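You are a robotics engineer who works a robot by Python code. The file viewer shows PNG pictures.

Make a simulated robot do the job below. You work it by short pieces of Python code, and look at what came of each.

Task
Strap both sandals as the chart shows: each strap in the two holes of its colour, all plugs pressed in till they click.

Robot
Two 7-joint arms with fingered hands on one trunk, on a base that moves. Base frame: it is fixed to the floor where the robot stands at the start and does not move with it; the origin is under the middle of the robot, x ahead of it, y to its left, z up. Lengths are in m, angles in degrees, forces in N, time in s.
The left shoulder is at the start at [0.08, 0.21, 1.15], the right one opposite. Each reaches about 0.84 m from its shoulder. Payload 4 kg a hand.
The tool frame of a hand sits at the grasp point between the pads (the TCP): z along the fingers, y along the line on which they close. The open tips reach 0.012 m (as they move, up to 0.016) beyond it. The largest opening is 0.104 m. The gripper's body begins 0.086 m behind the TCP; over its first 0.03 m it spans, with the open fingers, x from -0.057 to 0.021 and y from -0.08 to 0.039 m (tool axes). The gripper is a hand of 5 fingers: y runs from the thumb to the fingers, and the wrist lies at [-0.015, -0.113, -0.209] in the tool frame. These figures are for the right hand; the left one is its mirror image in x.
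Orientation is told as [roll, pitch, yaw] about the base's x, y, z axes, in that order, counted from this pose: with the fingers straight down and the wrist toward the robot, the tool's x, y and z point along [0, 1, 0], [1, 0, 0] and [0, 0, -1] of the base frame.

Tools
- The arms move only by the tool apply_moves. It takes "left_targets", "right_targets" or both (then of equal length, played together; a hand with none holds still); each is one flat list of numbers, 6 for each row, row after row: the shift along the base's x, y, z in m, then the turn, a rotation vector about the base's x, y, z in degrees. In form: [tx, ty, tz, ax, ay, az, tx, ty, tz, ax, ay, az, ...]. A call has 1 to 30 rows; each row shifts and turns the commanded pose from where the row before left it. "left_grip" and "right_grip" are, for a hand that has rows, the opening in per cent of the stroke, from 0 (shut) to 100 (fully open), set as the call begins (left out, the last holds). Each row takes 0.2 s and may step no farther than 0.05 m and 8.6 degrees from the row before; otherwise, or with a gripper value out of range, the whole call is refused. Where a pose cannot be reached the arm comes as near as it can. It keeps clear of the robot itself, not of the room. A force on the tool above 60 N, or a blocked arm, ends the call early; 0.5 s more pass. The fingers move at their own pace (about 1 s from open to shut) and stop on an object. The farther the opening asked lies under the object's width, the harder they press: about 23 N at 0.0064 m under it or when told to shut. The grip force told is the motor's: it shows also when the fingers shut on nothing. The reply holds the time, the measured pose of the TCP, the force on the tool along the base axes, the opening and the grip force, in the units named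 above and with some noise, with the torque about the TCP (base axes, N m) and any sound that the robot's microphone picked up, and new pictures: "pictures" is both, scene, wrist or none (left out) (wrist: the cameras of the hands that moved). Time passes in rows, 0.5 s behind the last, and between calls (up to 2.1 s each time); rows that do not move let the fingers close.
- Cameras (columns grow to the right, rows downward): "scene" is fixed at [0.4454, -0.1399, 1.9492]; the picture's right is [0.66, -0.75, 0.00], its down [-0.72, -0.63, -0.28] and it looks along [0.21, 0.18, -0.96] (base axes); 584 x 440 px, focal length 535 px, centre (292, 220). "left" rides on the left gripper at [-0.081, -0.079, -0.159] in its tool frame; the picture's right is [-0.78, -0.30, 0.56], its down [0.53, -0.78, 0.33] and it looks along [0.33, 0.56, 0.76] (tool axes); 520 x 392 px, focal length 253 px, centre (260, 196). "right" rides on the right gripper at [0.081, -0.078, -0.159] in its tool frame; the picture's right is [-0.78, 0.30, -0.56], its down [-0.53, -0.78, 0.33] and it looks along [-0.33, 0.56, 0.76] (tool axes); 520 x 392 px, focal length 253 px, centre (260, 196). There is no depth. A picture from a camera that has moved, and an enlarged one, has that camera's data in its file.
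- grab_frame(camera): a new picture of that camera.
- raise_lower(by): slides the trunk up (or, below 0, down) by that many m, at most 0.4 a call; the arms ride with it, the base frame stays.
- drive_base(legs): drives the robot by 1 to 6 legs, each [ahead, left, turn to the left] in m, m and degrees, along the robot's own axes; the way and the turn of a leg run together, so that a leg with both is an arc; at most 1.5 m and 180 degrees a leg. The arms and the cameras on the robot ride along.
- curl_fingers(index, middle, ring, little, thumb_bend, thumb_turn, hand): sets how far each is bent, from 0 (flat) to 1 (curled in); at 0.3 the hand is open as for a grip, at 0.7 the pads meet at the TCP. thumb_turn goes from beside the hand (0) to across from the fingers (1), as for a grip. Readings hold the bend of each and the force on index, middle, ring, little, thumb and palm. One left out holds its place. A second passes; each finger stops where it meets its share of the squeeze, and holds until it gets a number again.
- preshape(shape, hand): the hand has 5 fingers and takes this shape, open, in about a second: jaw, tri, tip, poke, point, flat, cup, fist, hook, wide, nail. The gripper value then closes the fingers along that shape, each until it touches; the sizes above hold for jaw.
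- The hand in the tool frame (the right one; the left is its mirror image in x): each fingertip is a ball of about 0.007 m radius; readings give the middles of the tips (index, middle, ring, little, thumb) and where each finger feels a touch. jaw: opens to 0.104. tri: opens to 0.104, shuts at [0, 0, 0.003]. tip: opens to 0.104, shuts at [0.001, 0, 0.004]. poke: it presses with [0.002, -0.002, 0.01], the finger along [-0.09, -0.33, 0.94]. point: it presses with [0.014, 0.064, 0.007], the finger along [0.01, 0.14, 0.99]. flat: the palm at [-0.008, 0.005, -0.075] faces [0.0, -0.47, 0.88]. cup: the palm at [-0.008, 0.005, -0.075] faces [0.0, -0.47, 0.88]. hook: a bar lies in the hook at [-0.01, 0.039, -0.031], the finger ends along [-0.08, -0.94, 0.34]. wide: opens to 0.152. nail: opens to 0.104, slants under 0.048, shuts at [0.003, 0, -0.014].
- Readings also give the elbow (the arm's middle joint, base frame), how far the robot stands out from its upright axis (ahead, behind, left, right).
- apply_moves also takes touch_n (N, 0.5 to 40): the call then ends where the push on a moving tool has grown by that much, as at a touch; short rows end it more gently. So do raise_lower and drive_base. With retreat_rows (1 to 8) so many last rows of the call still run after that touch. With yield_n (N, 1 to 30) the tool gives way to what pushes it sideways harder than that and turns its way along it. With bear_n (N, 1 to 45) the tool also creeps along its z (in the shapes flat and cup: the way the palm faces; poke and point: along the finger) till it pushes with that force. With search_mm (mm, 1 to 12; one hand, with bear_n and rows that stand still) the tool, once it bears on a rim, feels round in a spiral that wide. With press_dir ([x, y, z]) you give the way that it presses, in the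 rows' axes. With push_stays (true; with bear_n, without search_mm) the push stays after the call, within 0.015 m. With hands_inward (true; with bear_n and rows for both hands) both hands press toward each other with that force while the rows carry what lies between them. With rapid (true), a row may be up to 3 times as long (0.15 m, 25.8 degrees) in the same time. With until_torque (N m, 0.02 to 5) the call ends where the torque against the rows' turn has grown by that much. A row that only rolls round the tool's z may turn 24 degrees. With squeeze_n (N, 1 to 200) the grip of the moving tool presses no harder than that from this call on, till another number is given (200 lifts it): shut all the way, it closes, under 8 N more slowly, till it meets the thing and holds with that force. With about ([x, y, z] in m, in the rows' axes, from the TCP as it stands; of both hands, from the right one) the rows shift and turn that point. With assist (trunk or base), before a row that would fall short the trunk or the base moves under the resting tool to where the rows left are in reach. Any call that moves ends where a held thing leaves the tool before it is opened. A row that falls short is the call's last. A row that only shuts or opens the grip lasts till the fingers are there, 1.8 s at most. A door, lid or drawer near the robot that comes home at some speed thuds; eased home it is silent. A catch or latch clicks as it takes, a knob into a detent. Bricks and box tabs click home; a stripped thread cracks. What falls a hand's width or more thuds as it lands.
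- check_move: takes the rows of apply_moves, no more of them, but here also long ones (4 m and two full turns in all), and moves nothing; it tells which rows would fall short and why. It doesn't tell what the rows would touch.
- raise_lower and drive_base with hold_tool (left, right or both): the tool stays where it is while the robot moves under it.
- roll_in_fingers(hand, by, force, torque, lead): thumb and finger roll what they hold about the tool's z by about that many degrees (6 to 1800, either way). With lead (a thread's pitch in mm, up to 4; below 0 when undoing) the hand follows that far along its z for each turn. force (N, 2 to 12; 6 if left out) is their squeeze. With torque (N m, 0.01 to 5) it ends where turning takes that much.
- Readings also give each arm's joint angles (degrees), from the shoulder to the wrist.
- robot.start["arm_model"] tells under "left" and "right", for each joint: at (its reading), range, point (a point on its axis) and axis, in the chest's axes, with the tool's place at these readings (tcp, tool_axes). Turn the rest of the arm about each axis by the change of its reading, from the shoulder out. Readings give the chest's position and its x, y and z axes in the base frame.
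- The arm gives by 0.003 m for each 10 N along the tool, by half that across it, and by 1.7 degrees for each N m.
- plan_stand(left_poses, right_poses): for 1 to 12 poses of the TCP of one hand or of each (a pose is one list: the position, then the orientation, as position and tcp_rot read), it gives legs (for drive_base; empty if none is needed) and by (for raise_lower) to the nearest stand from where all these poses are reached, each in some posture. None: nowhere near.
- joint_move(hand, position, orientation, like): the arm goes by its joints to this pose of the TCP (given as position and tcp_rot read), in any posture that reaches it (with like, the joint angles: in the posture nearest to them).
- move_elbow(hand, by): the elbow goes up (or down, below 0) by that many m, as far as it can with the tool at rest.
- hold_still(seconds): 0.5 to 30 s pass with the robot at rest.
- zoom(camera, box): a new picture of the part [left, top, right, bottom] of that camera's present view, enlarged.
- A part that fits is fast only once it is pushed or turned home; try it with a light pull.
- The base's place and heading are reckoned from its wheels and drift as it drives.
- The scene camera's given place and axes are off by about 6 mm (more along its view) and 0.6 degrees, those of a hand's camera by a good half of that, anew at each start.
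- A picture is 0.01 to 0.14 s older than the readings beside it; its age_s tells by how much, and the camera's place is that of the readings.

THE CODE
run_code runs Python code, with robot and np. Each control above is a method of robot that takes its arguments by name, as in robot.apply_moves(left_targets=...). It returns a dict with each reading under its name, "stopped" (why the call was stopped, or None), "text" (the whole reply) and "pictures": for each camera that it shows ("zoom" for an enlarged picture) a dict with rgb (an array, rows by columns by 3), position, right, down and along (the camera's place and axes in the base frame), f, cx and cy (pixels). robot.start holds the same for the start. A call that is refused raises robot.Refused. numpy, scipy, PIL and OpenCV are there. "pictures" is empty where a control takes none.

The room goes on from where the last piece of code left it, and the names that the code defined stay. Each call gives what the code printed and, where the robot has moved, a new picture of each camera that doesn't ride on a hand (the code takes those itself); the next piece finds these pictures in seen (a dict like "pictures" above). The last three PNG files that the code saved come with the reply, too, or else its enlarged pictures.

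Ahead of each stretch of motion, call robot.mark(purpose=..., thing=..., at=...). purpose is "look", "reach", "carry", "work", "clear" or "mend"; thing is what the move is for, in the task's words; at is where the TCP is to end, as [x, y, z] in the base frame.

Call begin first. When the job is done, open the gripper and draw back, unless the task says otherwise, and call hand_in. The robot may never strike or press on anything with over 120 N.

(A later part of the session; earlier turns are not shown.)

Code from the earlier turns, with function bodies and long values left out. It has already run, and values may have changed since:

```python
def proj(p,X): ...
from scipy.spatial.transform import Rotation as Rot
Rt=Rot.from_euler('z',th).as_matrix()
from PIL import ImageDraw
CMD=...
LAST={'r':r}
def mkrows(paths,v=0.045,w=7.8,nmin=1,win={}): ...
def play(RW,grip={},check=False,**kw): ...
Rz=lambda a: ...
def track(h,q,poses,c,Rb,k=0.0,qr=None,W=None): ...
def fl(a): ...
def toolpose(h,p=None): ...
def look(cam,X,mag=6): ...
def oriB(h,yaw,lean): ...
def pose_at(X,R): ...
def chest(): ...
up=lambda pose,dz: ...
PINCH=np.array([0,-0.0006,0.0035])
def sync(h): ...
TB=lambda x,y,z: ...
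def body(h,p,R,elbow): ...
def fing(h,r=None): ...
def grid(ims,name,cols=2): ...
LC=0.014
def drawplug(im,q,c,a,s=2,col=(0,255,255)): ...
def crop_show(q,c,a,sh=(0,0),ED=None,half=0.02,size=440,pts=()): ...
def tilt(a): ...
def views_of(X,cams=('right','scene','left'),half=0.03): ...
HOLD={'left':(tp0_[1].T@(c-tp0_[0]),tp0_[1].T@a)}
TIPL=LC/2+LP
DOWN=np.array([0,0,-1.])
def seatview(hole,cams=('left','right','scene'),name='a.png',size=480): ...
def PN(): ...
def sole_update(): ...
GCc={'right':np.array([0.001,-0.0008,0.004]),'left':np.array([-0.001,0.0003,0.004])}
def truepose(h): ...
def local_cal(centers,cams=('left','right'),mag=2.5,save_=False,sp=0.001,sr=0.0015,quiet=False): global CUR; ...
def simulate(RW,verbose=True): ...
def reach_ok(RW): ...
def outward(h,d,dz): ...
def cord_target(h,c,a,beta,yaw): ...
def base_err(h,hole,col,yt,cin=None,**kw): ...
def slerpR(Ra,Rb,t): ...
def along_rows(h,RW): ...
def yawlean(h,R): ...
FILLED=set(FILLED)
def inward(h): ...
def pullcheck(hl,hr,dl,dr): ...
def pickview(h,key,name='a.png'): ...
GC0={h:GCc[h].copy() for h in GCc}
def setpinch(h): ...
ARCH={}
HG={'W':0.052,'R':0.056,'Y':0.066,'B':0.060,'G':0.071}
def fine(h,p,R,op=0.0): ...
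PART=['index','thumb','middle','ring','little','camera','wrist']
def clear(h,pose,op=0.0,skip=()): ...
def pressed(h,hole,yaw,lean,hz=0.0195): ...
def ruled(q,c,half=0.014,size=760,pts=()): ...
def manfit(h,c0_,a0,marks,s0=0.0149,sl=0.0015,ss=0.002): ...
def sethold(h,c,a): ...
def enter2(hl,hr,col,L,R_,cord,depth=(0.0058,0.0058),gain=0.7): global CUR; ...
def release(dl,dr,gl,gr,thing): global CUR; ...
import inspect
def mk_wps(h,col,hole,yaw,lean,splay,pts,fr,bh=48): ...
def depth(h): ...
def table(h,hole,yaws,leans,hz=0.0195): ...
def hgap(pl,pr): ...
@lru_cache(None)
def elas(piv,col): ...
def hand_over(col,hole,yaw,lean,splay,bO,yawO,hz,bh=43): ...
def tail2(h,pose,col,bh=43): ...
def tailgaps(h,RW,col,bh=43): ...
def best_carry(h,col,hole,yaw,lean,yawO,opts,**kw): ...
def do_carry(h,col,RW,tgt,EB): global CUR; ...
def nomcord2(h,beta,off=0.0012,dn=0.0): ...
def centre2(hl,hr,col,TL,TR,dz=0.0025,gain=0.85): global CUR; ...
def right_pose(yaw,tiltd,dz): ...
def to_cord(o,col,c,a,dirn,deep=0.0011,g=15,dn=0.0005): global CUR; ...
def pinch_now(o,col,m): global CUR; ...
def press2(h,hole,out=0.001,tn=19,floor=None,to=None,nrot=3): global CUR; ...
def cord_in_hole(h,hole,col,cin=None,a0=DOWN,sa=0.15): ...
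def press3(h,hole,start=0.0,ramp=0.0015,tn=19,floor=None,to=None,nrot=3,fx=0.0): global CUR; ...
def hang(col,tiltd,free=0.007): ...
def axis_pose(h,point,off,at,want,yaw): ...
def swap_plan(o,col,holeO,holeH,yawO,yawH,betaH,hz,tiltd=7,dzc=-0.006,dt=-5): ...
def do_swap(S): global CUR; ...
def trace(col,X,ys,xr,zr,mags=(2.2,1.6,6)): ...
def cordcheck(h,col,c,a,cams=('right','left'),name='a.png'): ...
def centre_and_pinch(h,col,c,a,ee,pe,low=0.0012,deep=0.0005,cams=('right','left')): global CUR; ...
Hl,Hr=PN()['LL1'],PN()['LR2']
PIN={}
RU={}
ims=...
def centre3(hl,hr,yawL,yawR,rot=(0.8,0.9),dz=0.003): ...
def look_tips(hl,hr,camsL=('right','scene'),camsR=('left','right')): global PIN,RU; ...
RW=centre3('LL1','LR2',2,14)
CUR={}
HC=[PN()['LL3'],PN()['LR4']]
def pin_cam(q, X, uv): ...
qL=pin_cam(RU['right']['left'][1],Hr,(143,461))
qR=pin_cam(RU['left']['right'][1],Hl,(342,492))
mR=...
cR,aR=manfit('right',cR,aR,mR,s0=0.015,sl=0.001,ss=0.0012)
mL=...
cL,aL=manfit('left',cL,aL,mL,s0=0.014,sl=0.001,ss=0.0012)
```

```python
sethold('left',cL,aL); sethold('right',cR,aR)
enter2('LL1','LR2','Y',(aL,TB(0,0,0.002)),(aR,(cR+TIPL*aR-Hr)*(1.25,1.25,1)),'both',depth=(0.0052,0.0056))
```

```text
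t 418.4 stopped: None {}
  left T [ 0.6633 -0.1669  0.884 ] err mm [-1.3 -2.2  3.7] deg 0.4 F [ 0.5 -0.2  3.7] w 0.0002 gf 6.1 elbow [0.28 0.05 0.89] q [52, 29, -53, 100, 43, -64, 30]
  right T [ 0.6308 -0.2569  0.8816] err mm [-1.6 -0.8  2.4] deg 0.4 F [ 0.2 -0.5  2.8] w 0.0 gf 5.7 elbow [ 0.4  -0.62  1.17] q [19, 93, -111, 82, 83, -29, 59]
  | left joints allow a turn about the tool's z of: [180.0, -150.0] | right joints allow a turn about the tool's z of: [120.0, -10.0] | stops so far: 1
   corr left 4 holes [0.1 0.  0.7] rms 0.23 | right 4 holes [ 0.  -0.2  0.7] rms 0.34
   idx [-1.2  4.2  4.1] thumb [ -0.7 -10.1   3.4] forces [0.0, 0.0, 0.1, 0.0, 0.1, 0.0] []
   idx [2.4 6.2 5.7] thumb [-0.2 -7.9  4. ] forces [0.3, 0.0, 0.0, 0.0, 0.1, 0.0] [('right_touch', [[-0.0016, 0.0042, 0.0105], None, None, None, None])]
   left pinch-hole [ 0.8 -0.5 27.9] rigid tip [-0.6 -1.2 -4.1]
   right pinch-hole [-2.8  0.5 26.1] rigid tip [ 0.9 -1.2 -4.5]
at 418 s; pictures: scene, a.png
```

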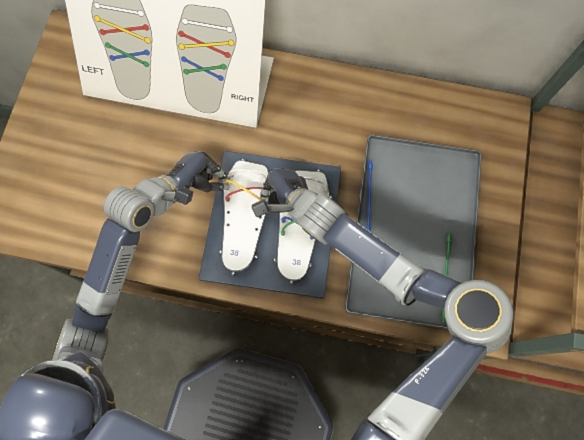

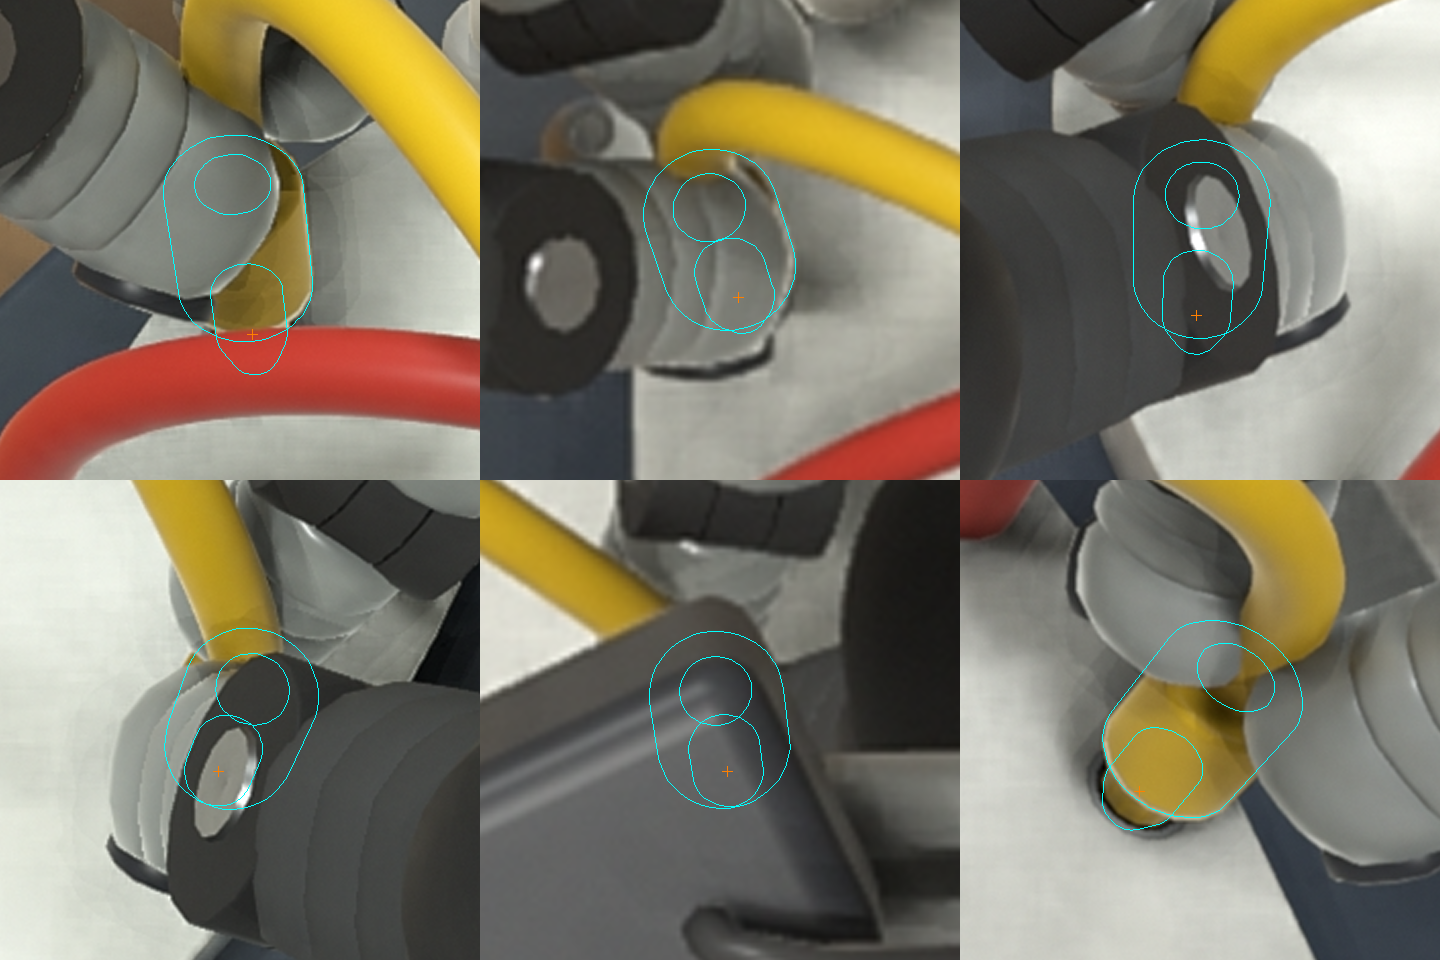

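```python
r=press3('left','LL1',start=-0.0003,ramp=0.0)
```

```text
pinch - hole [ 0.8 -0.5 27.9] [-1. 38. -5.]
t 420.1 stopped: None {'heard': 'snap'}
  left T [ 0.6633 -0.1646  0.8743] err mm [-0.6 -0.2  7.6] deg 0.7 F [-0.4 -0.7 11. ] w 0.0002 gf 5.9 elbow [0.27 0.05 0.88] q [53, 28, -53, 99, 43, -63, 28]
  | left joints allow a turn about the tool's z of: [180.0, -150.0] | heard: snap | stops so far: 1
   idx [-1.2  4.2  4.1] thumb [-1.5 -9.9  4.2] forces [0.0, 0.0, 0.0, 0.0, 1.3, 0.0] [('left_touch', [None, None, None, None, [0.0026, -0.0073, 0.0087]])]
   pressed 13.6 mm; pinch - hole [ 0.1  0.4 18.7]
at 420 s; pictures: scene, a.png
```

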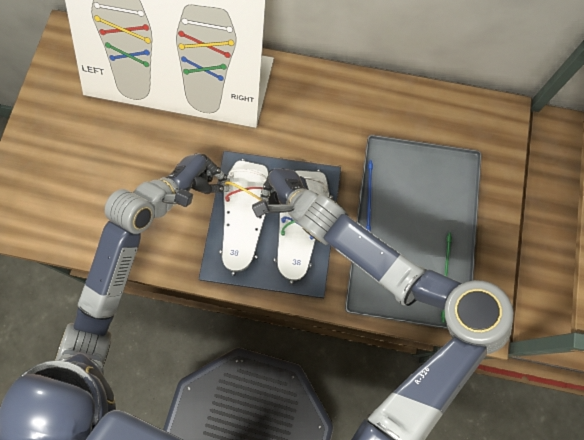

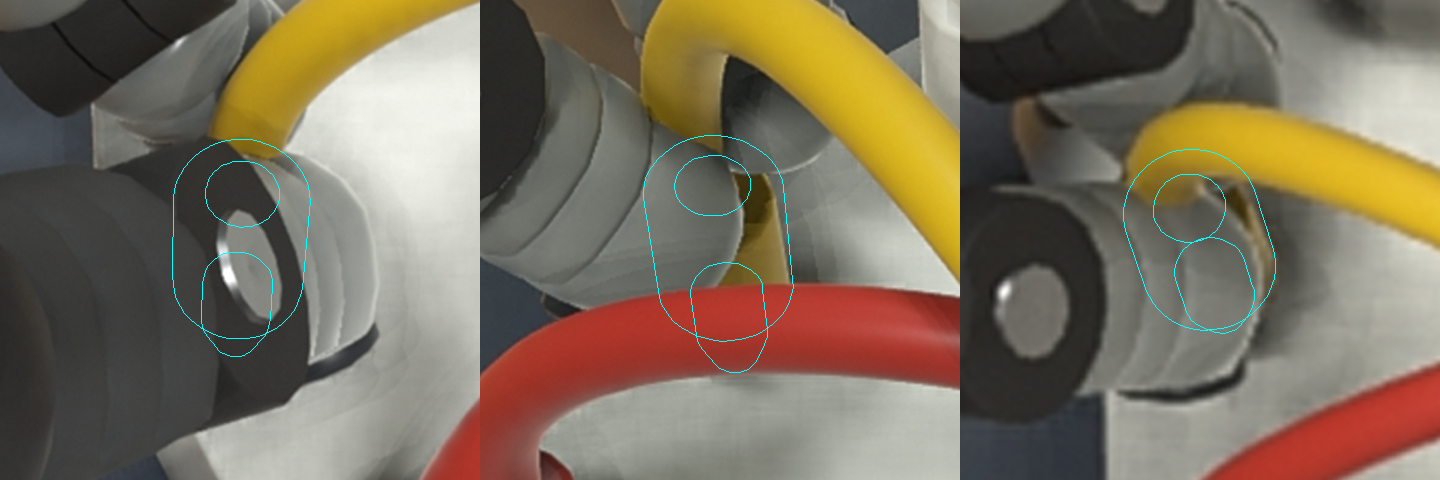

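```python
h='right'; local_cal(HC); setpinch(h); tp,tR=truepose(h); f=np.array(LAST['r'][h+'_fingertips']); pin=tp+tR@GCc[h]
print('tips-hole',[(Rt.T@(tp+tR@f[i]-Hr)*1000).round(1) for i in (0,4)],'pinch',(Rt.T@(pin-Hr)*1000).round(1),LAST['r'][h+'_contact_force'])
c,a,d_,ims=base_err(h,'LR2','Y',-0.0095,cin=Hr+TB(-0.0005,0,0.0128),sp=0.001,sa=0.08); print('top-hole',(Rt.T@(c-LC/2*a-Hr)*1000).round(1),'tip',(Rt.T@(c+TIPL*a-Hr)*1000).round(1))
V=views_of(c,('right','left')); grid([crop_show(q,Hr+(0,0,0.0127),DOWN,pts=[Hr,pin],size=600,half=0.016) for q in V],'a.png',2)
```

```text
corr left 4 holes [-0.2 -0.2 -0.1] rms 0.16 | right 3 holes [ 0.7 -0.7  0.4] rms 0.33
   pinch y right -0.8
tips-hole [array([ 3.9,  3.8, 24.7]), array([-9. , -2.6, 25.8])] pinch [-2.3  0.2 26. ] [-0.5, -0.3, 2.5]
 plug [ 0.632  -0.2542  0.8653] axisT [ 0.054 -0.017 -0.998] tilt from down 3.3 score 0
   base - hole LR2 [-0.1 -0.2  6. ]
top-hole [-0.8  0.  20. ] tip [ 0.4 -0.4 -3.3]
at 420 s; pictures: a.png
```

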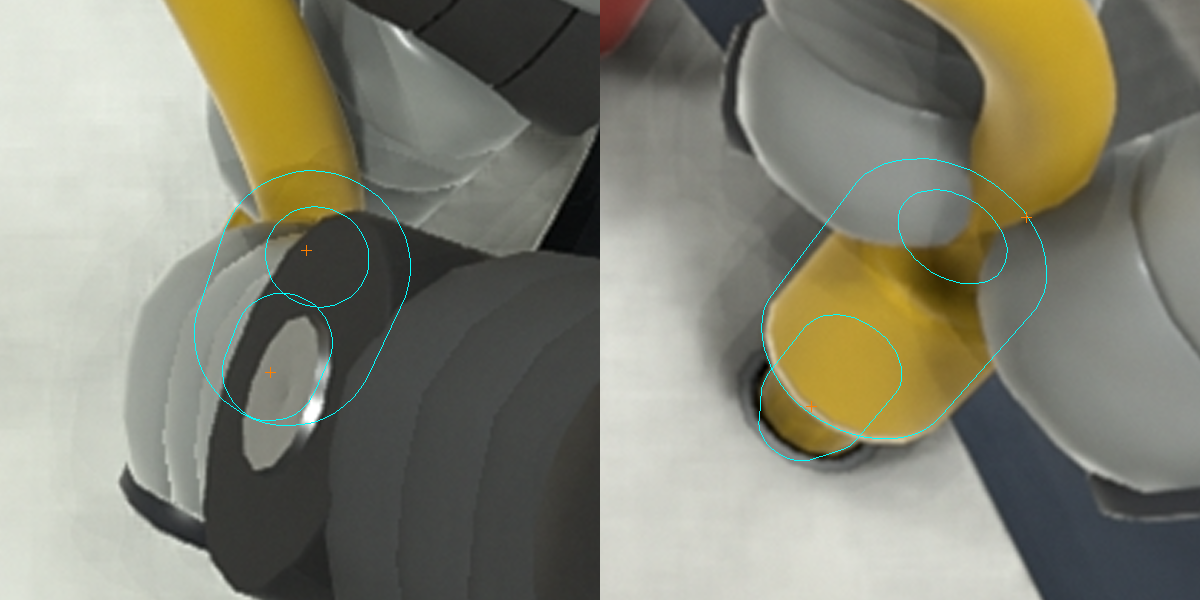

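```python
def press3(h,hole,start=0.0,ramp=0.0015,tn=19,floor=None,to=None,nrot=3,fx=0.0,keep=0.0):
    global CUR
    tp,tR=truepose(h); Hh=PN()[hole]; d=tp+tR@GCc[h]-Hh; print('   pinch - hole',(Rt.T@d*1000).round(1),np.round(yawlean(h,tR)))
    d=d+inward(h)*start-TB(keep,0,0); rv=np.zeros(3); sh=np.zeros(3)
    if to is not None:
        R1=oriB(h,*to); rv=np.degrees(Rot.from_matrix(R1@tR.T).as_rotvec()); sh=(tR-R1)@GCc[h]
    robot.mark(purpose='work',thing='press the plug home in its hole',at=fl(tp-(d[0],d[1],d[2]-0.019)))
    floor=floor or (0.0125 if h=='left' else 0.011)
    tot=d[2]-floor-0.0005*max(LAST['r'][h+'_contact_force'][2],0); n=int(np.ceil((tot-0.0005)/0.0023)); st=(tot-0.0005)/n
    rows=np.array([[-d[0]*0.75,-d[1]*0.75,-0.0005,0,0,0],[-d[0]*0.25,-d[1]*0.25,-st,0,0,0]]+[[0,0,-st,0,0,0]]*(n-1)+[[0]*6],float)
    rows[:nrot]+=np.r_[sh,rv]/nrot; rows[1:5,:3]+=(-inward(h)*ramp+TB(fx,0,0))/4
    r=play({h:rows},touch_n=tn); CUR={}; fing(h); local_cal(HC,quiet=True)
    tp,tR=truepose(h); print('   pressed %.1f mm; pinch - hole'%(tot*1000),(Rt.T@(tp+tR@GCc[h]-Hh)*1000).round(1)); seatview(hole); return r
r=press3('right','LR2',start=-0.0001,ramp=0.0015,fx=-0.0008,keep=-0.0013)
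```

```text
pinch - hole [-2.3  0.2 26. ] [13. 25.  3.]
t 421.9 stopped: None {'heard': 'snap'}
  right T [ 0.6338 -0.257   0.872 ] err mm [0.9 0.6 6.5] deg 0.8 F [-0.7  1.1 12.5] w 0.0 gf 5.0 elbow [ 0.4  -0.62  1.17] q [19, 91, -111, 81, 82, -28, 58]
  | right joints allow a turn about the tool's z of: [120.0, 0.0] | heard: snap | stops so far: 1
   idx [0.8 5.5 4.9] thumb [ 0.2 -8.9  4.5] forces [1.8, 0.0, 0.0, 0.1, 0.9, 0.0] [('right_touch', [[-0.0008, 0.0027, 0.0091], None, None, None, [-0.0016, -0.0056, 0.0082]])]
   pressed 13.7 mm; pinch - hole [ 0.1 -0.9 18.3]
at 422 s; pictures: scene, a.png
```

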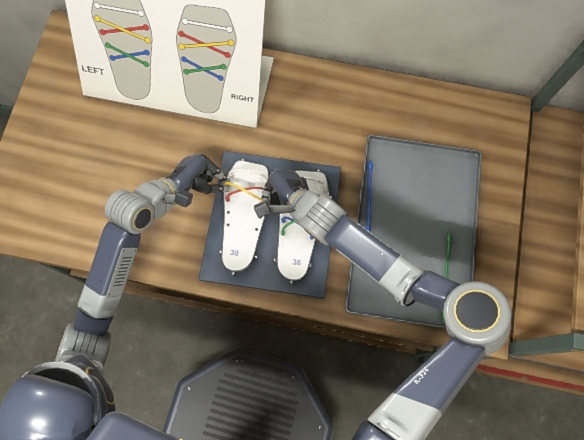

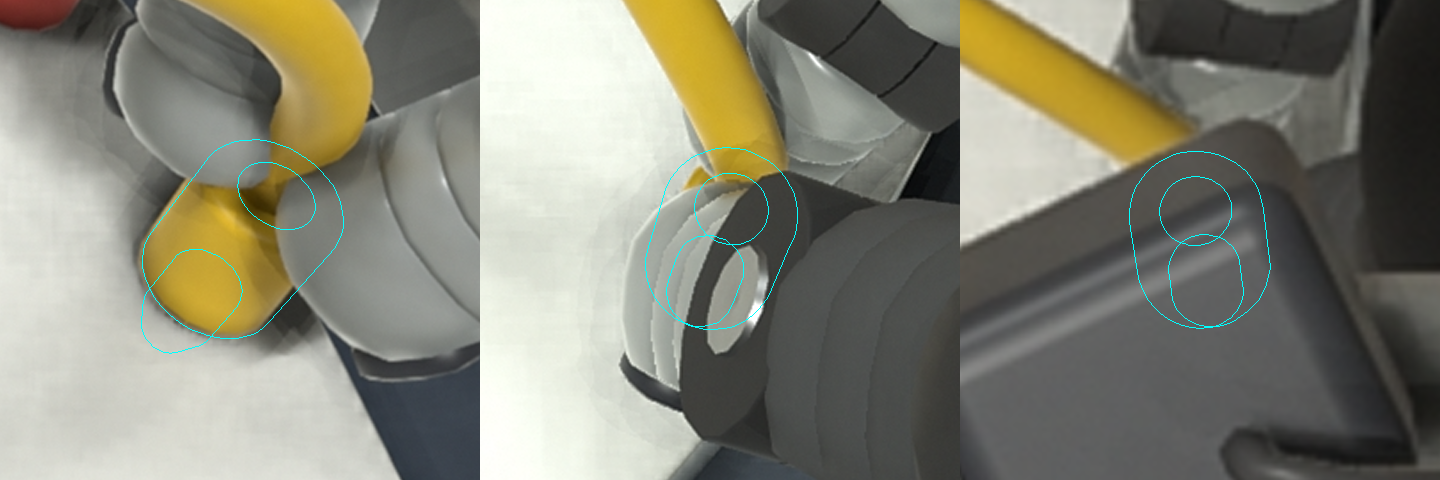

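```python
r=pullcheck('LL1','LR2',0.0125,0.0128)
```

```text
t 423.4 stopped: None {}
  left T [ 0.6628 -0.1666  0.8816] err mm [-1.1 -2.2  2.4] deg 0.2 F [ 0.8 -0.8 -0.6] w 0.0002 gf 5.8 elbow [0.28 0.05 0.88] q [52, 29, -53, 99, 43, -64, 29]
  right T [ 0.6335 -0.2579  0.8789] err mm [ 0.6 -0.2  0.6] deg 0.2 F [-0.3  0.7 -0.1] w 0.0 gf 3.0 elbow [ 0.41 -0.63  1.18] q [19, 93, -111, 82, 83, -29, 58]
  | left joints allow a turn about the tool's z of: [180.0, -150.0] | right joints allow a turn about the tool's z of: [120.0, -10.0] | stops so far: 1
   mean F [0.39, -0.36, -0.96] [-0.27, 0.75, -0.8]
   left pinch-hole [ 0.1  1.  23.6]
   right pinch-hole [-1.5 -0.4 21.9]
at 423 s; pictures: scene, a.png
```

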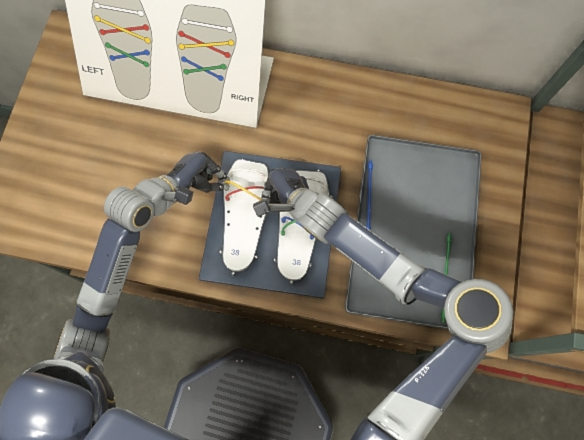

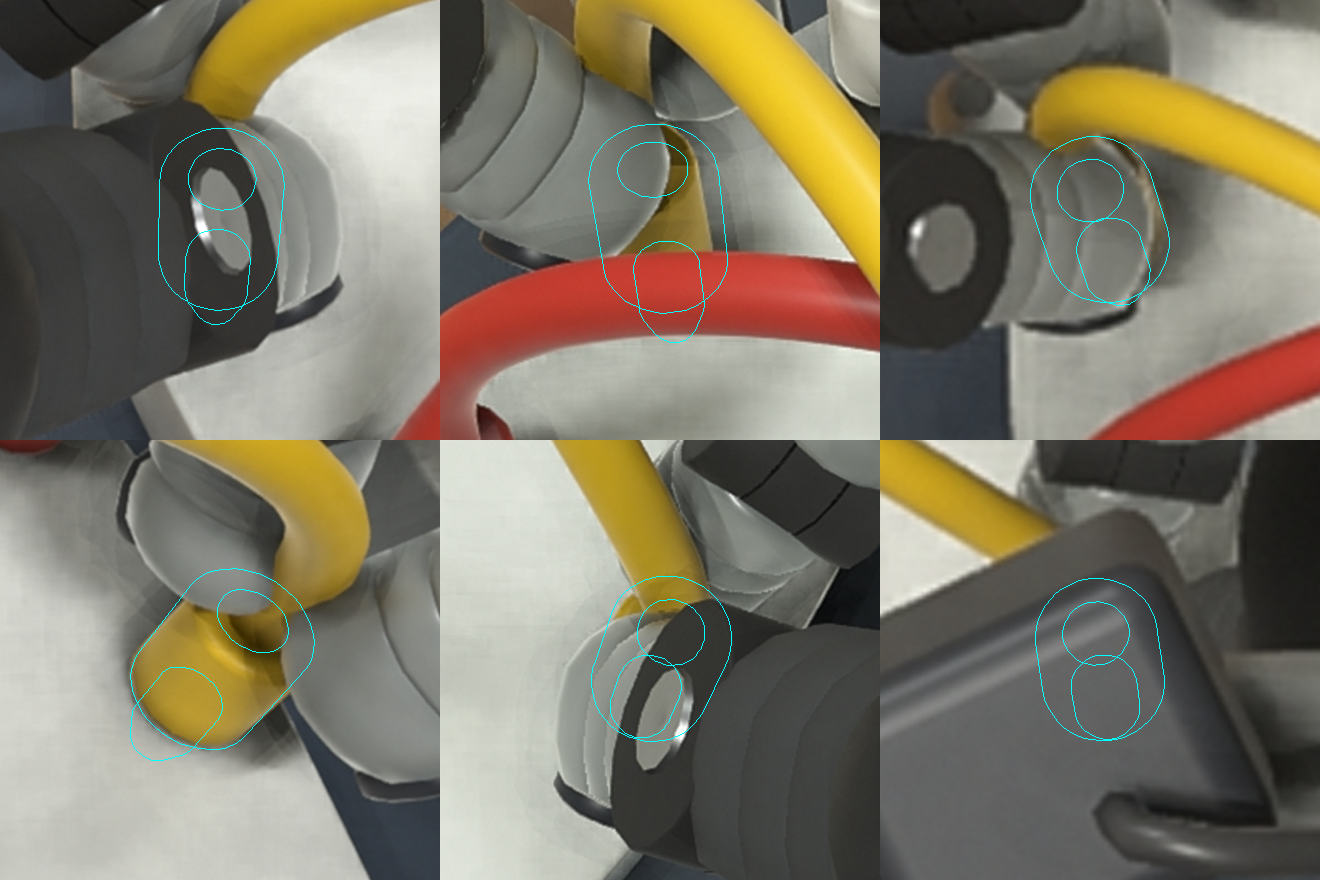

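```python
release(0.0012,0.0012,10,10,'yellow strap'); ARCH['LY']=('LL1','LR2',HG['Y'])
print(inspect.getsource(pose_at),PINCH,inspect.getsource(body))
# measure the tray's left rim near the blue plug from the scene camera
q=look('scene',PN()['B1b'],6); im,q2=ruled(q,PN()['B1b'],half=0.04,size=800); d=ImageDraw.Draw(im)
for y in (-0.470,-0.465,-0.460):
    for x in np.arange(0.585,0.66,0.01): u,v=proj(q2,TB(x,y,0.835)); d.ellipse([u-1.5,v-1.5,u+1.5,v+1.5],fill=(0,255,0))
a_=PN()['B1b']-PN()['B1a']; a_/=np.linalg.norm(a_); drawplug(im,q2,PN()['B1b'],a_,1); im.save('a.png')
```

```text
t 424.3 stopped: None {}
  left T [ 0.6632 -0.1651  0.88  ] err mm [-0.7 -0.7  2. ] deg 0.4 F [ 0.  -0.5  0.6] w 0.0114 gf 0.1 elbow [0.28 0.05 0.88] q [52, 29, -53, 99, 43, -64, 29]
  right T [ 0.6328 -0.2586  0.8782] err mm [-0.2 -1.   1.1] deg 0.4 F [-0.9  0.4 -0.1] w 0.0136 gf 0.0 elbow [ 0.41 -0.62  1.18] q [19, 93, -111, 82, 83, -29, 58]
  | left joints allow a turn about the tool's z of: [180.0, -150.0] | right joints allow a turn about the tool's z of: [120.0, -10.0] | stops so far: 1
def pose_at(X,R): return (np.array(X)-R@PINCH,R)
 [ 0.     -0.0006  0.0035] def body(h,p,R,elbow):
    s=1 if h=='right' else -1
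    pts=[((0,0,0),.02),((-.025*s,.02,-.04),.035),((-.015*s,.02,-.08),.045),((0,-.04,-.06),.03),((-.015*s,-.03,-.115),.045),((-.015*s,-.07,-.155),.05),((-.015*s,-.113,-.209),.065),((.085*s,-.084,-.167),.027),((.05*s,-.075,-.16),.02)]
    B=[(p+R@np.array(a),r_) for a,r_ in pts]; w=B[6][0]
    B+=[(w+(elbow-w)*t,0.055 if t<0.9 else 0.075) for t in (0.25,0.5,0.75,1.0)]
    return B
at 425 s; pictures: scene, a.png
```

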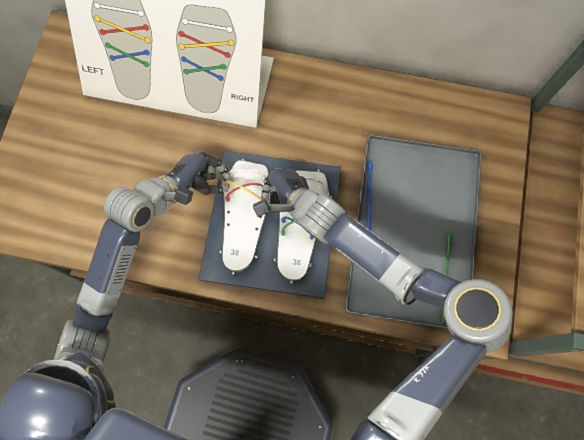

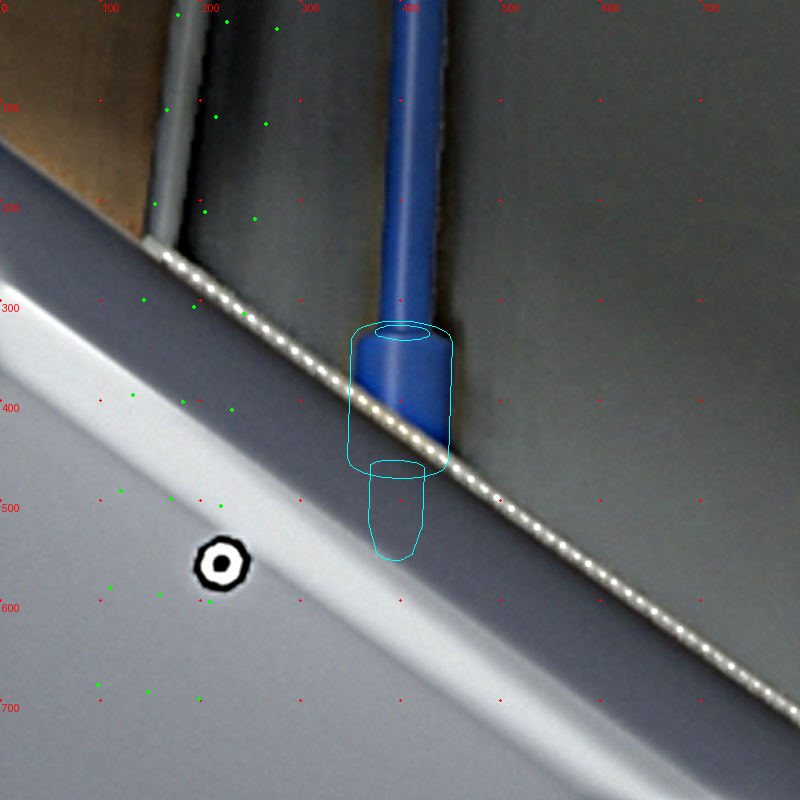

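```python
def low_gaps(h,pose,op):
    res={}
    for X,r_,k in fine(h,*pose,op):
        e=Rt.T@X; g={'rim':np.hypot(max(abs(e[1]+0.461)-0.0015,0),max(e[2]-0.835,0))-r_ if 0.43<e[0]<0.84 else 1,
           'mat':np.linalg.norm([max(0.465-e[0],0),max(-0.418-e[1],0),max(e[2]-0.835,0)])-r_,'sole':np.linalg.norm([max(0.475-e[0],0),max(-0.385-e[1],0),max(e[2]-0.853,0)])-r_,
           'table':e[2]-0.825-r_ if k>=5 else 1}
        for n,v in g.items():
            if v<res.get(n,(1,))[0]: res[n]=(round(v,4),PART[k])
    return res
Bb=PN()['B1b']; aS=PN()['B1a']-Bb; aS[2]=0; aS/=np.linalg.norm(aS)
for yaw in (-86,-78,-72):
    for lean in (-54,-50):
        pp=pose_at(Bb+(0,0,0.0025)-aS*0.001,oriB('left',yaw,lean)); print(yaw,lean,low_gaps('left',pp,4),clear('left',pp,4)[0][0])
```

```text
-86 -54 {'rim': (np.float64(-0.0003), 'thumb'), 'mat': (np.float64(0.0244), 'camera'), 'sole': (np.float64(0.0323), 'camera'), 'table': (np.float64(0.0143), 'camera')} (np.float64(64.9), 'RB', 'thumb')
-86 -50 {'rim': (np.float64(0.0003), 'thumb'), 'mat': (np.float64(0.0312), 'camera'), 'sole': (np.float64(0.0362), 'camera'), 'table': (np.float64(0.0274), 'camera')} (np.float64(64.7), 'RB', 'thumb')
-78 -54 {'rim': (np.float64(0.0012), 'thumb'), 'mat': (np.float64(0.037), 'camera'), 'sole': (np.float64(0.0543), 'camera'), 'table': (np.float64(0.0143), 'camera')} (np.float64(73.6), 'RB', 'thumb')
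-78 -50 {'rim': (np.float64(0.0017), 'thumb'), 'mat': (np.float64(0.038), 'thumb'), 'sole': (np.float64(0.0571), 'camera'), 'table': (np.float64(0.0274), 'camera')} (np.float64(73.1), 'RB', 'thumb')
-72 -54 {'rim': (np.float64(0.0027), 'thumb'), 'mat': (np.float64(0.041), 'thumb'), 'sole': (np.float64(0.0667), 'wrist'), 'table': (np.float64(0.0143), 'camera')} (np.float64(79.6), 'RB', 'thumb')
-72 -50 {'rim': (np.float64(0.003), 'thumb'), 'mat': (np.float64(0.0416), 'thumb'), 'sole': (np.float64(0.0675), 'thumb'), 'table': (np.float64(0.0274), 'camera')} (np.float64(78.8), 'RB', 'thumb')
at 425 s; pictures: none, as the robot has not moved
```

```python
def droop(c,d,col,free=0.0):
    # c: held plug centre, d: direction in which the cord leaves it
    t0=np.degrees(np.arccos(d[2])); dirn=d*(1,1,0); dirn/=np.linalg.norm(dirn); x,z,t,_=elas(int(round(t0/2)*2),col)
    return c+x*dirn+(0,0,z),np.sin(np.radians(t))*dirn+np.cos(np.radians(t))*DOWN,dirn
def finegap(pl,pr,opl=0,opr=7):
    return min(np.linalg.norm(a-b)-ra-rb for a,ra,_ in fine('left',*pl,opl) for b,rb,_ in fine('right',*pr,opr))
def seqsim(paths_list):
    keep={k:list(v) for k,v in CMD.items()}; keepq=dict(LAST['r']); r0=LAST['r']; r_=dict(r0); LAST['r']=r_; out=[]
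    try:
        for P_,win in paths_list:
            RW=mkrows(P_,win=win); g=simulate(RW); out.append(RW); c_,Rb=chest()
            for k in RW:
                ps=along_rows(k,RW); o=track(k,np.radians(r_[k+'_joint angles']),ps,c_,Rb); r_[k+'_joint angles']=np.degrees(o[-1][0]).tolist()
            ends={k:along_rows(k,RW)[-1] for k in RW}
            for k in ends: CMD[k]=list(ends[k])
            print('  -> gap %.3f'%g)
    finally:
        CMD.update(keep); LAST['r']=r0
    return out
pp=pose_at(Bb+(0,0,0.0013)-aS*0.001,oriB('left',-75,-54)); hov=up(pp,0.018)
for Hx,Hy,Hz,yl in ((0.615,-0.50,1.045,-105),):
    PL=(TB(Hx,Hy,Hz),oriB('left',yl,-54)); dT=Rt@Rz(yl+90)@np.array([np.cos(np.radians(8)),0,-np.sin(np.radians(8))]); cE,aE,dirn=droop(PL[0],dT,'B')
    gp=cord_target('right',cE,aE,17,yl+180); wp=(gp[0]+dirn*0.04+(0,0,0.006),gp[1])
    print((Rt.T@cE).round(3),tilt(aE),np.round(yawlean('right',gp[1])),'hand gap %.3f fine %.3f'%(hgap(PL,gp),finegap(PL,gp)))
    p1=outward('left',0.012,0.06); o1=outward('right',0.010,0.06); WR=(TB(0.76,-0.55,0.99),oriB('right',60,8))
    m1=((p1[0]*0.72+hov[0]*0.28)*[1,1,0]+(0,0,0.995),slerpR(p1[1],hov[1],0.2)); m2=((p1[0]*0.2+hov[0]*0.8)*[1,1,0]+(0,0,0.975),slerpR(p1[1],hov[1],0.66)); near=(hov[0]+(0,0,0.03),slerpR(p1[1],hov[1],0.95))
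    PA=({'left':[p1,m1,m2,near,hov],'right':[o1,(TB(0.70,-0.42,1.0),oriB('right',35,18)),WR]},{'right':(0,0.6)})
    RWs=seqsim([PA,({'left':[pp]},{}),({'left':[up(pp,0.03),(pp[0]+aS*0.01+(0,0,0.11),oriB('left',-85,-54)),PL],'right':[wp]},{'right':(0.4,1)}),({'right':[gp]},{})])
```

```text
[ 0.683 -0.518  0.927] axisT [ 0.187 -0.05  -0.981] tilt from down 11.1 [75.  6.  0.] hand gap 0.011 fine 0.037
  sim left 17 rows q [-12, 66, -93, 71, 5, -62, 21] err 0.0000 margin 39 elbow [ 0.46 -0.12  1.03] gaps: table 0.048 post 0.267 shelf 0.245
  sim right 17 rows q [12, 94, -83, 2, 121, -89, -73] err 0.0238 margin 0 elbow [ 0.42 -0.59  1.17] gaps: table 0.098 post 0.074 shelf 0.109
  arm-arm gap min 0.065 at row 0, end 0.112
  -> gap -1.000
  sim left 1 rows q [-12, 64, -94, 69, 3, -61, 23] err 0.0000 margin 53 elbow [ 0.46 -0.13  1.03] gaps: table 0.078 post 0.267 shelf 0.245
  arm-arm gap min 0.126 at row 0, end 0.126
  -> gap 0.126
  sim left 7 rows q [4, 90, -85, 85, 51, -44, -22] err 0.0000 margin 34 elbow [ 0.49 -0.05  1.15] gaps: table 0.093 post 0.267 shelf 0.245
  sim right 7 rows q [11, 90, -84, 2, 121, -95, -87] err 0.0238 margin 0 elbow [ 0.42 -0.58  1.15] gaps: table 0.239 post 0.140 shelf 0.127
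  arm-arm gap min 0.020 at row 6, end 0.020
  -> gap -1.000
  sim right 1 rows q [26, 88, -84, 32, 121, -87, -74] err 0.0000 margin 28 elbow [ 0.39 -0.65  1.14] gaps: table 0.233 post 0.074 shelf 0.105
  arm-arm gap min 0.011 at row 0, end 0.011
  -> gap 0.011
at 425 s; pictures: none, as the robot has not moved
```

```python
def tryB(Hx,Hy,Hz,yl,dyaw=0,WR=None,show_=True):
    PL=(TB(Hx,Hy,Hz),oriB('left',yl,-54)); dT=Rt@Rz(yl+90)@np.array([np.cos(np.radians(8)),0,-np.sin(np.radians(8))]); cE,aE,dirn=droop(PL[0],dT,'B')
    gp=cord_target('right',cE,aE,17,yl+180+dyaw); wp=(gp[0]+dirn*0.04+(0,0,0.006),gp[1])
    print((Rt.T@cE).round(3),tilt(aE),np.round(yawlean('right',gp[1])),'hand gap %.3f fine %.3f'%(hgap(PL,gp),finegap(PL,gp)))
    PA=({'left':[p1,m1,m2,near,hov],'right':[o1,(TB(0.68,-0.42,1.0),oriB('right',30,18)),WR]},{'right':(0,0.6)})
    RWs=seqsim([PA,({'left':[pp]},{}),({'left':[up(pp,0.03),((pp[0]*0.7+PL[0]*0.3)*(1,1,0)+(0,0,0.95),oriB('left',-85,-54)),PL],'right':[wp]},{'right':(0.4,1)}),({'right':[gp]},{})])
    return PA,PL
WR=(TB(0.725,-0.545,0.975),oriB('right',55,10))
PA,PL=tryB(0.57,-0.48,1.04,-108,8,WR)
```

```text
[ 0.637 -0.502  0.922] axisT [ 0.184 -0.06  -0.981] tilt from down 11.1 [80.  6.  2.] hand gap 0.018 fine 0.045
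  sim left 17 rows q [-12, 66, -93, 71, 5, -62, 21] err 0.0000 margin 39 elbow [ 0.46 -0.12  1.03] gaps: table 0.048 post 0.267 shelf 0.245
  sim right 17 rows q [20, 91, -83, 14, 121, -86, -64] err 0.0000 margin 12 elbow [ 0.4  -0.62  1.16] gaps: table 0.097 post 0.062 shelf 0.097
  arm-arm gap min 0.065 at row 0, end 0.093
  -> gap 0.065
  sim left 1 rows q [-12, 64, -94, 69, 3, -61, 23] err 0.0000 margin 53 elbow [ 0.46 -0.13  1.03] gaps: table 0.078 post 0.267 shelf 0.245
  arm-arm gap min 0.104 at row 0, end 0.104
  -> gap 0.104
  sim left 8 rows q [9, 89, -84, 96, 48, -47, -18] err 0.0000 margin 35 elbow [ 0.49 -0.03  1.14] gaps: table 0.092 post 0.267 shelf 0.245
  sim right 8 rows q [24, 88, -84, 32, 120, -90, -77] err 0.0000 margin 12 elbow [ 0.39 -0.65  1.14] gaps: table 0.237 post 0.078 shelf 0.110
  arm-arm gap min 0.042 at row 7, end 0.042
  -> gap 0.042
  sim right 1 rows q [34, 87, -85, 50, 119, -85, -69] err 0.0000 margin 30 elbow [ 0.36 -0.68  1.14] gaps: table 0.231 post 0.048 shelf 0.079
  arm-arm gap min 0.018 at row 0, end 0.018
  -> gap 0.018
at 425 s; pictures: none, as the robot has not moved
```

```python
WR=(TB(0.71,-0.55,0.975),oriB('right',55,10))
PA=({'left':[p1,m1,m2,near,hov],'right':[o1,(TB(0.675,-0.42,1.0),oriB('right',30,18)),WR]},{'right':(0,0.6)})
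RW=mkrows(PA[0],win=PA[1]); g=simulate(RW); ok=reach_ok(RW)
print({k:[clear(k,p_,4)[0][0][0] for p_ in along_rows(k,RW)][:12] for k in RW})
if g>0.04 and ok:
    robot.mark(purpose='reach',thing='blue strap',at=fl(hov[0]))
    play(RW,{'left':10,'right':16}); CUR={}
    pickview('left','B1b'); sole_update()
```

```text
sim left 17 rows q [-12, 66, -93, 71, 5, -62, 21] err 0.0000 margin 39 elbow [ 0.46 -0.12  1.03] gaps: table 0.048 post 0.267 shelf 0.245
  sim right 17 rows q [25, 91, -83, 25, 121, -84, -60] err 0.0000 margin 23 elbow [ 0.39 -0.65  1.16] gaps: table 0.097 post 0.059 shelf 0.094
  arm-arm gap min 0.062 at row 13, end 0.083
{'left': [np.float64(2.0), np.float64(21.5), np.float64(28.1), np.float64(42.0), np.float64(63.8), np.float64(71.4), np.float64(61.8), np.float64(53.0), np.float64(50.7), np.float64(53.3), np.float64(62.5), np.float64(65.1)], 'right': [np.float64(2.6), np.float64(19.3), np.float64(30.3), np.float64(37.4), np.float64(60.6), np.float64(88.7), np.float64(109.7), np.float64(135.1), np.float64(159.8), np.float64(173.0), np.float64(174.1), np.float64(174.1)]}
t 429.2 stopped: None {}
  left T [ 0.6147 -0.491   0.8517] err mm [-1.8 -2.6  0.9] deg 0.3 F [-0.3  0.2  0.9] w 0.0115 gf 0.1 elbow [ 0.46 -0.13  1.03] q [-11, 66, -94, 73, 4, -63, 21]
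  right T [ 0.7098 -0.5484  0.9743] err mm [-0.2  1.6 -0.7] deg 0.1 F [ 0.3 -0.2  0.4] w 0.0173 gf 0.1 elbow [ 0.38 -0.66  1.15] q [27, 91, -81, 28, 119, -84, -58]
  | left joints allow a turn about the tool's z of: [100.0, -100.0] | right joints allow a turn about the tool's z of: [70.0, -10.0] | stops so far: 1
   soles {'L': [1.6, -1.9, np.float64(-0.53), 4], 'R': [-0.8, -0.4, np.float64(-0.22), 0]}
at 429 s; pictures: scene, a.png
```

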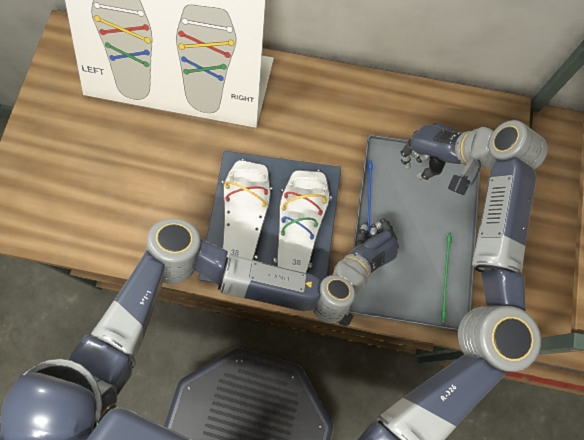

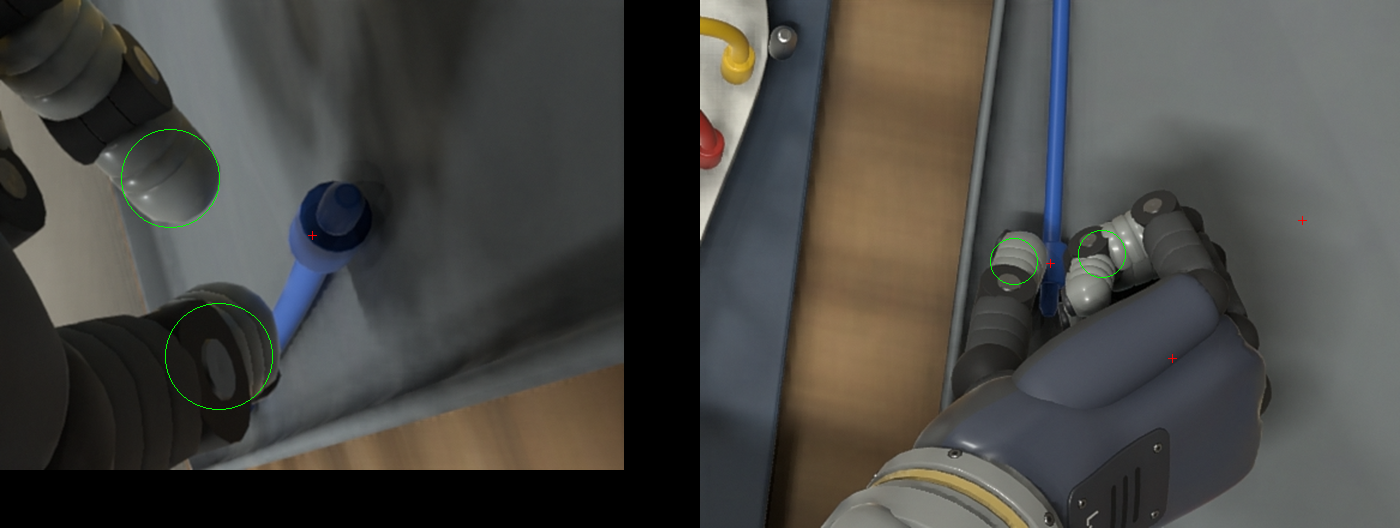

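```python
def do_pick2(h,pp,X,thing,gain=0.65):
    global CUR
    CMD[h]=list(toolpose(h)); d=pp[0]-CMD[h][0]; rv=np.degrees(Rot.from_matrix(pp[1]@CMD[h][1].T).as_rotvec()); d[:2]*=gain
    robot.mark(purpose='reach',thing=thing,at=fl(pp[0])); dz=d[2]+0.003
    rows=np.array([np.r_[d[:2]*0.6,dz*0.35,rv*0.6],np.r_[d[:2]*0.4,dz*0.35,rv*0.4],[0,0,dz*0.3,0,0,0]]+[[0,0,-0.0015,0,0,0]]*2+[[0,0,-0.001,0,0,0]]*2)
    r=play({h:rows},touch_n=2.2); CUR={}
    tp,tR=toolpose(h); e=tp+tR@PINCH-X; print('   pinch - plug',(Rt.T@e*1000).round(1)); return e
e=do_pick2('left',(pp[0]+TB(-0.0008,-0.0008,0),pp[1]),Bb,'blue strap'); fing('left'); pickview('left','B1b')
```

```text
t 431.4 stopped: stopped in row 7 (left hand): the force on the tool changed by as much as was asked; the commanded pose now lies on the row's line, as far along as the tool got {}
  left T [ 0.614  -0.49    0.8339] err mm [-1.4 -1.   3.1] deg 0.3 F [0.4 0.1 0.3] w 0.0114 gf 0.0 elbow [ 0.46 -0.13  1.02] q [-12, 65, -94, 71, 3, -62, 22]
  | left joints allow a turn about the tool's z of: [100.0, -90.0] | stops so far: 1 | stopped in row 7 (left hand): the force on the tool changed by as much as was asked; the commanded pose now lies on the row's line, as far along as the tool got
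   pinch - plug [-3.3 -1.8  1.4]
   idx [-0.6 12.6  3.7] thumb [  0.8 -14.4   3. ] forces [0.8, 0.0, 0.0, 0.1, 0.1, 0.0] [('left_touch', [[-0.0047, 0.014, 0.0128], None, None, None, None])]
at 431 s; pictures: scene, a.png
```

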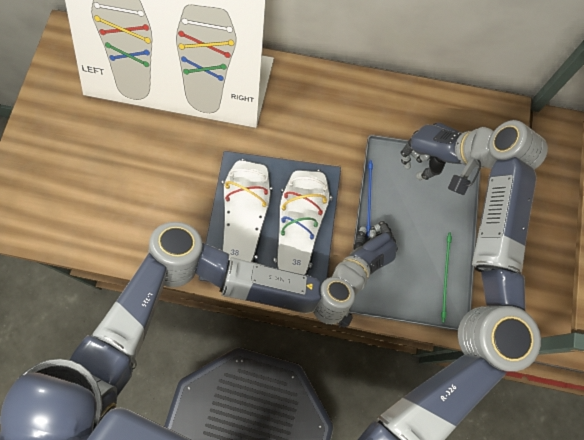

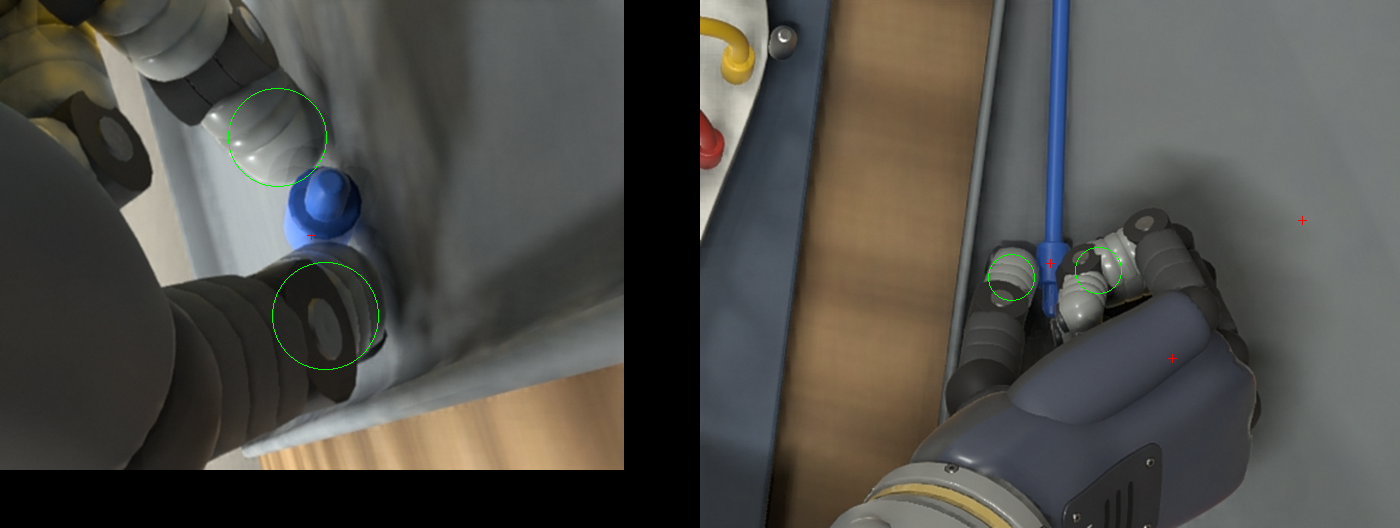

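```python
h='left'
r=play({h:np.array([[0,0,-0.0006,0,0,0],np.zeros(6),np.zeros(6)])},{h:0},squeeze_n=4.8); fing(h); print(depth(h))
f=np.array(r[h+'_fingertips']); F=r[h+'_finger forces']
if 0.0168<f[0,1]-f[4,1]<0.0225 and F[0]>1.5 and F[4]>1.5:
    tp,tR=toolpose(h); HOLD[h]=(GC0[h]+np.array([-0.0015,-0.001,0.001]),tR.T@(-aS))
    robot.mark(purpose='carry',thing='blue strap',at=fl(tp+(0,0,0.03)))
    r=play({h:np.array([[0,0,0.004,0,0,0],[0,0,0.007,0,0,0],np.r_[aS[:2]*0.001,0.009,0,0,0],np.r_[aS[:2]*0.002,0.01,0,0,0]])}); CUR={}; fing(h); sync(h); print(depth(h),HOLD[h])
pickview('left','B1b')
```

```text
t 432.7 stopped: None {}
  left T [ 0.6151 -0.4899  0.8341] err mm [-0.3 -0.9  3.9] deg 0.3 F [ 1.2 -0.4  2.5] w 0.0062 gf 4.8 elbow [ 0.46 -0.13  1.02] q [-12, 65, -94, 71, 3, -62, 22]
  | left joints allow a turn about the tool's z of: [100.0, -90.0] | stops so far: 1
   idx [-0.7  9.1  4.1] thumb [ -0.1 -11.    3.2] forces [5.9, 0.0, 0.1, 0.1, 4.4, 0.0] [('left_touch', [[-0.0022, 0.006, 0.0071], None, None, None, [-0.0027, -0.004, 0.004]])]
('gap 20.1 touch offset', array([-2. ,  1.9,  1.9]))
t 434.0 stopped: None {}
  left T [ 0.6177 -0.4893  0.8641] err mm [-0.7 -0.5  3.9] deg 0.3 F [-0.  -0.2 -0.1] w 0.004 gf 2.9 elbow [ 0.47 -0.12  1.04] q [-11, 67, -92, 73, 6, -64, 19]
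  | left joints allow a turn about the tool's z of: [100.0, -100.0] | stops so far: 1
   idx [-1.   8.5  5.5] thumb [ -0.5 -11.1   3.1] forces [2.8, 0.0, 0.0, 0.0, 2.7, 0.0] [('left_touch', [[-0.0024, 0.0038, 0.0061], None, None, None, [-0.0035, -0.0056, 0.0047]])]
('gap 19.6 touch offset', array([-2.2,  0.4,  1.1])) (array([-0.0025, -0.0007,  0.005 ]), array([-0.5769186 , -0.18890048, -0.79465812]))
at 434 s; pictures: scene, a.png
```

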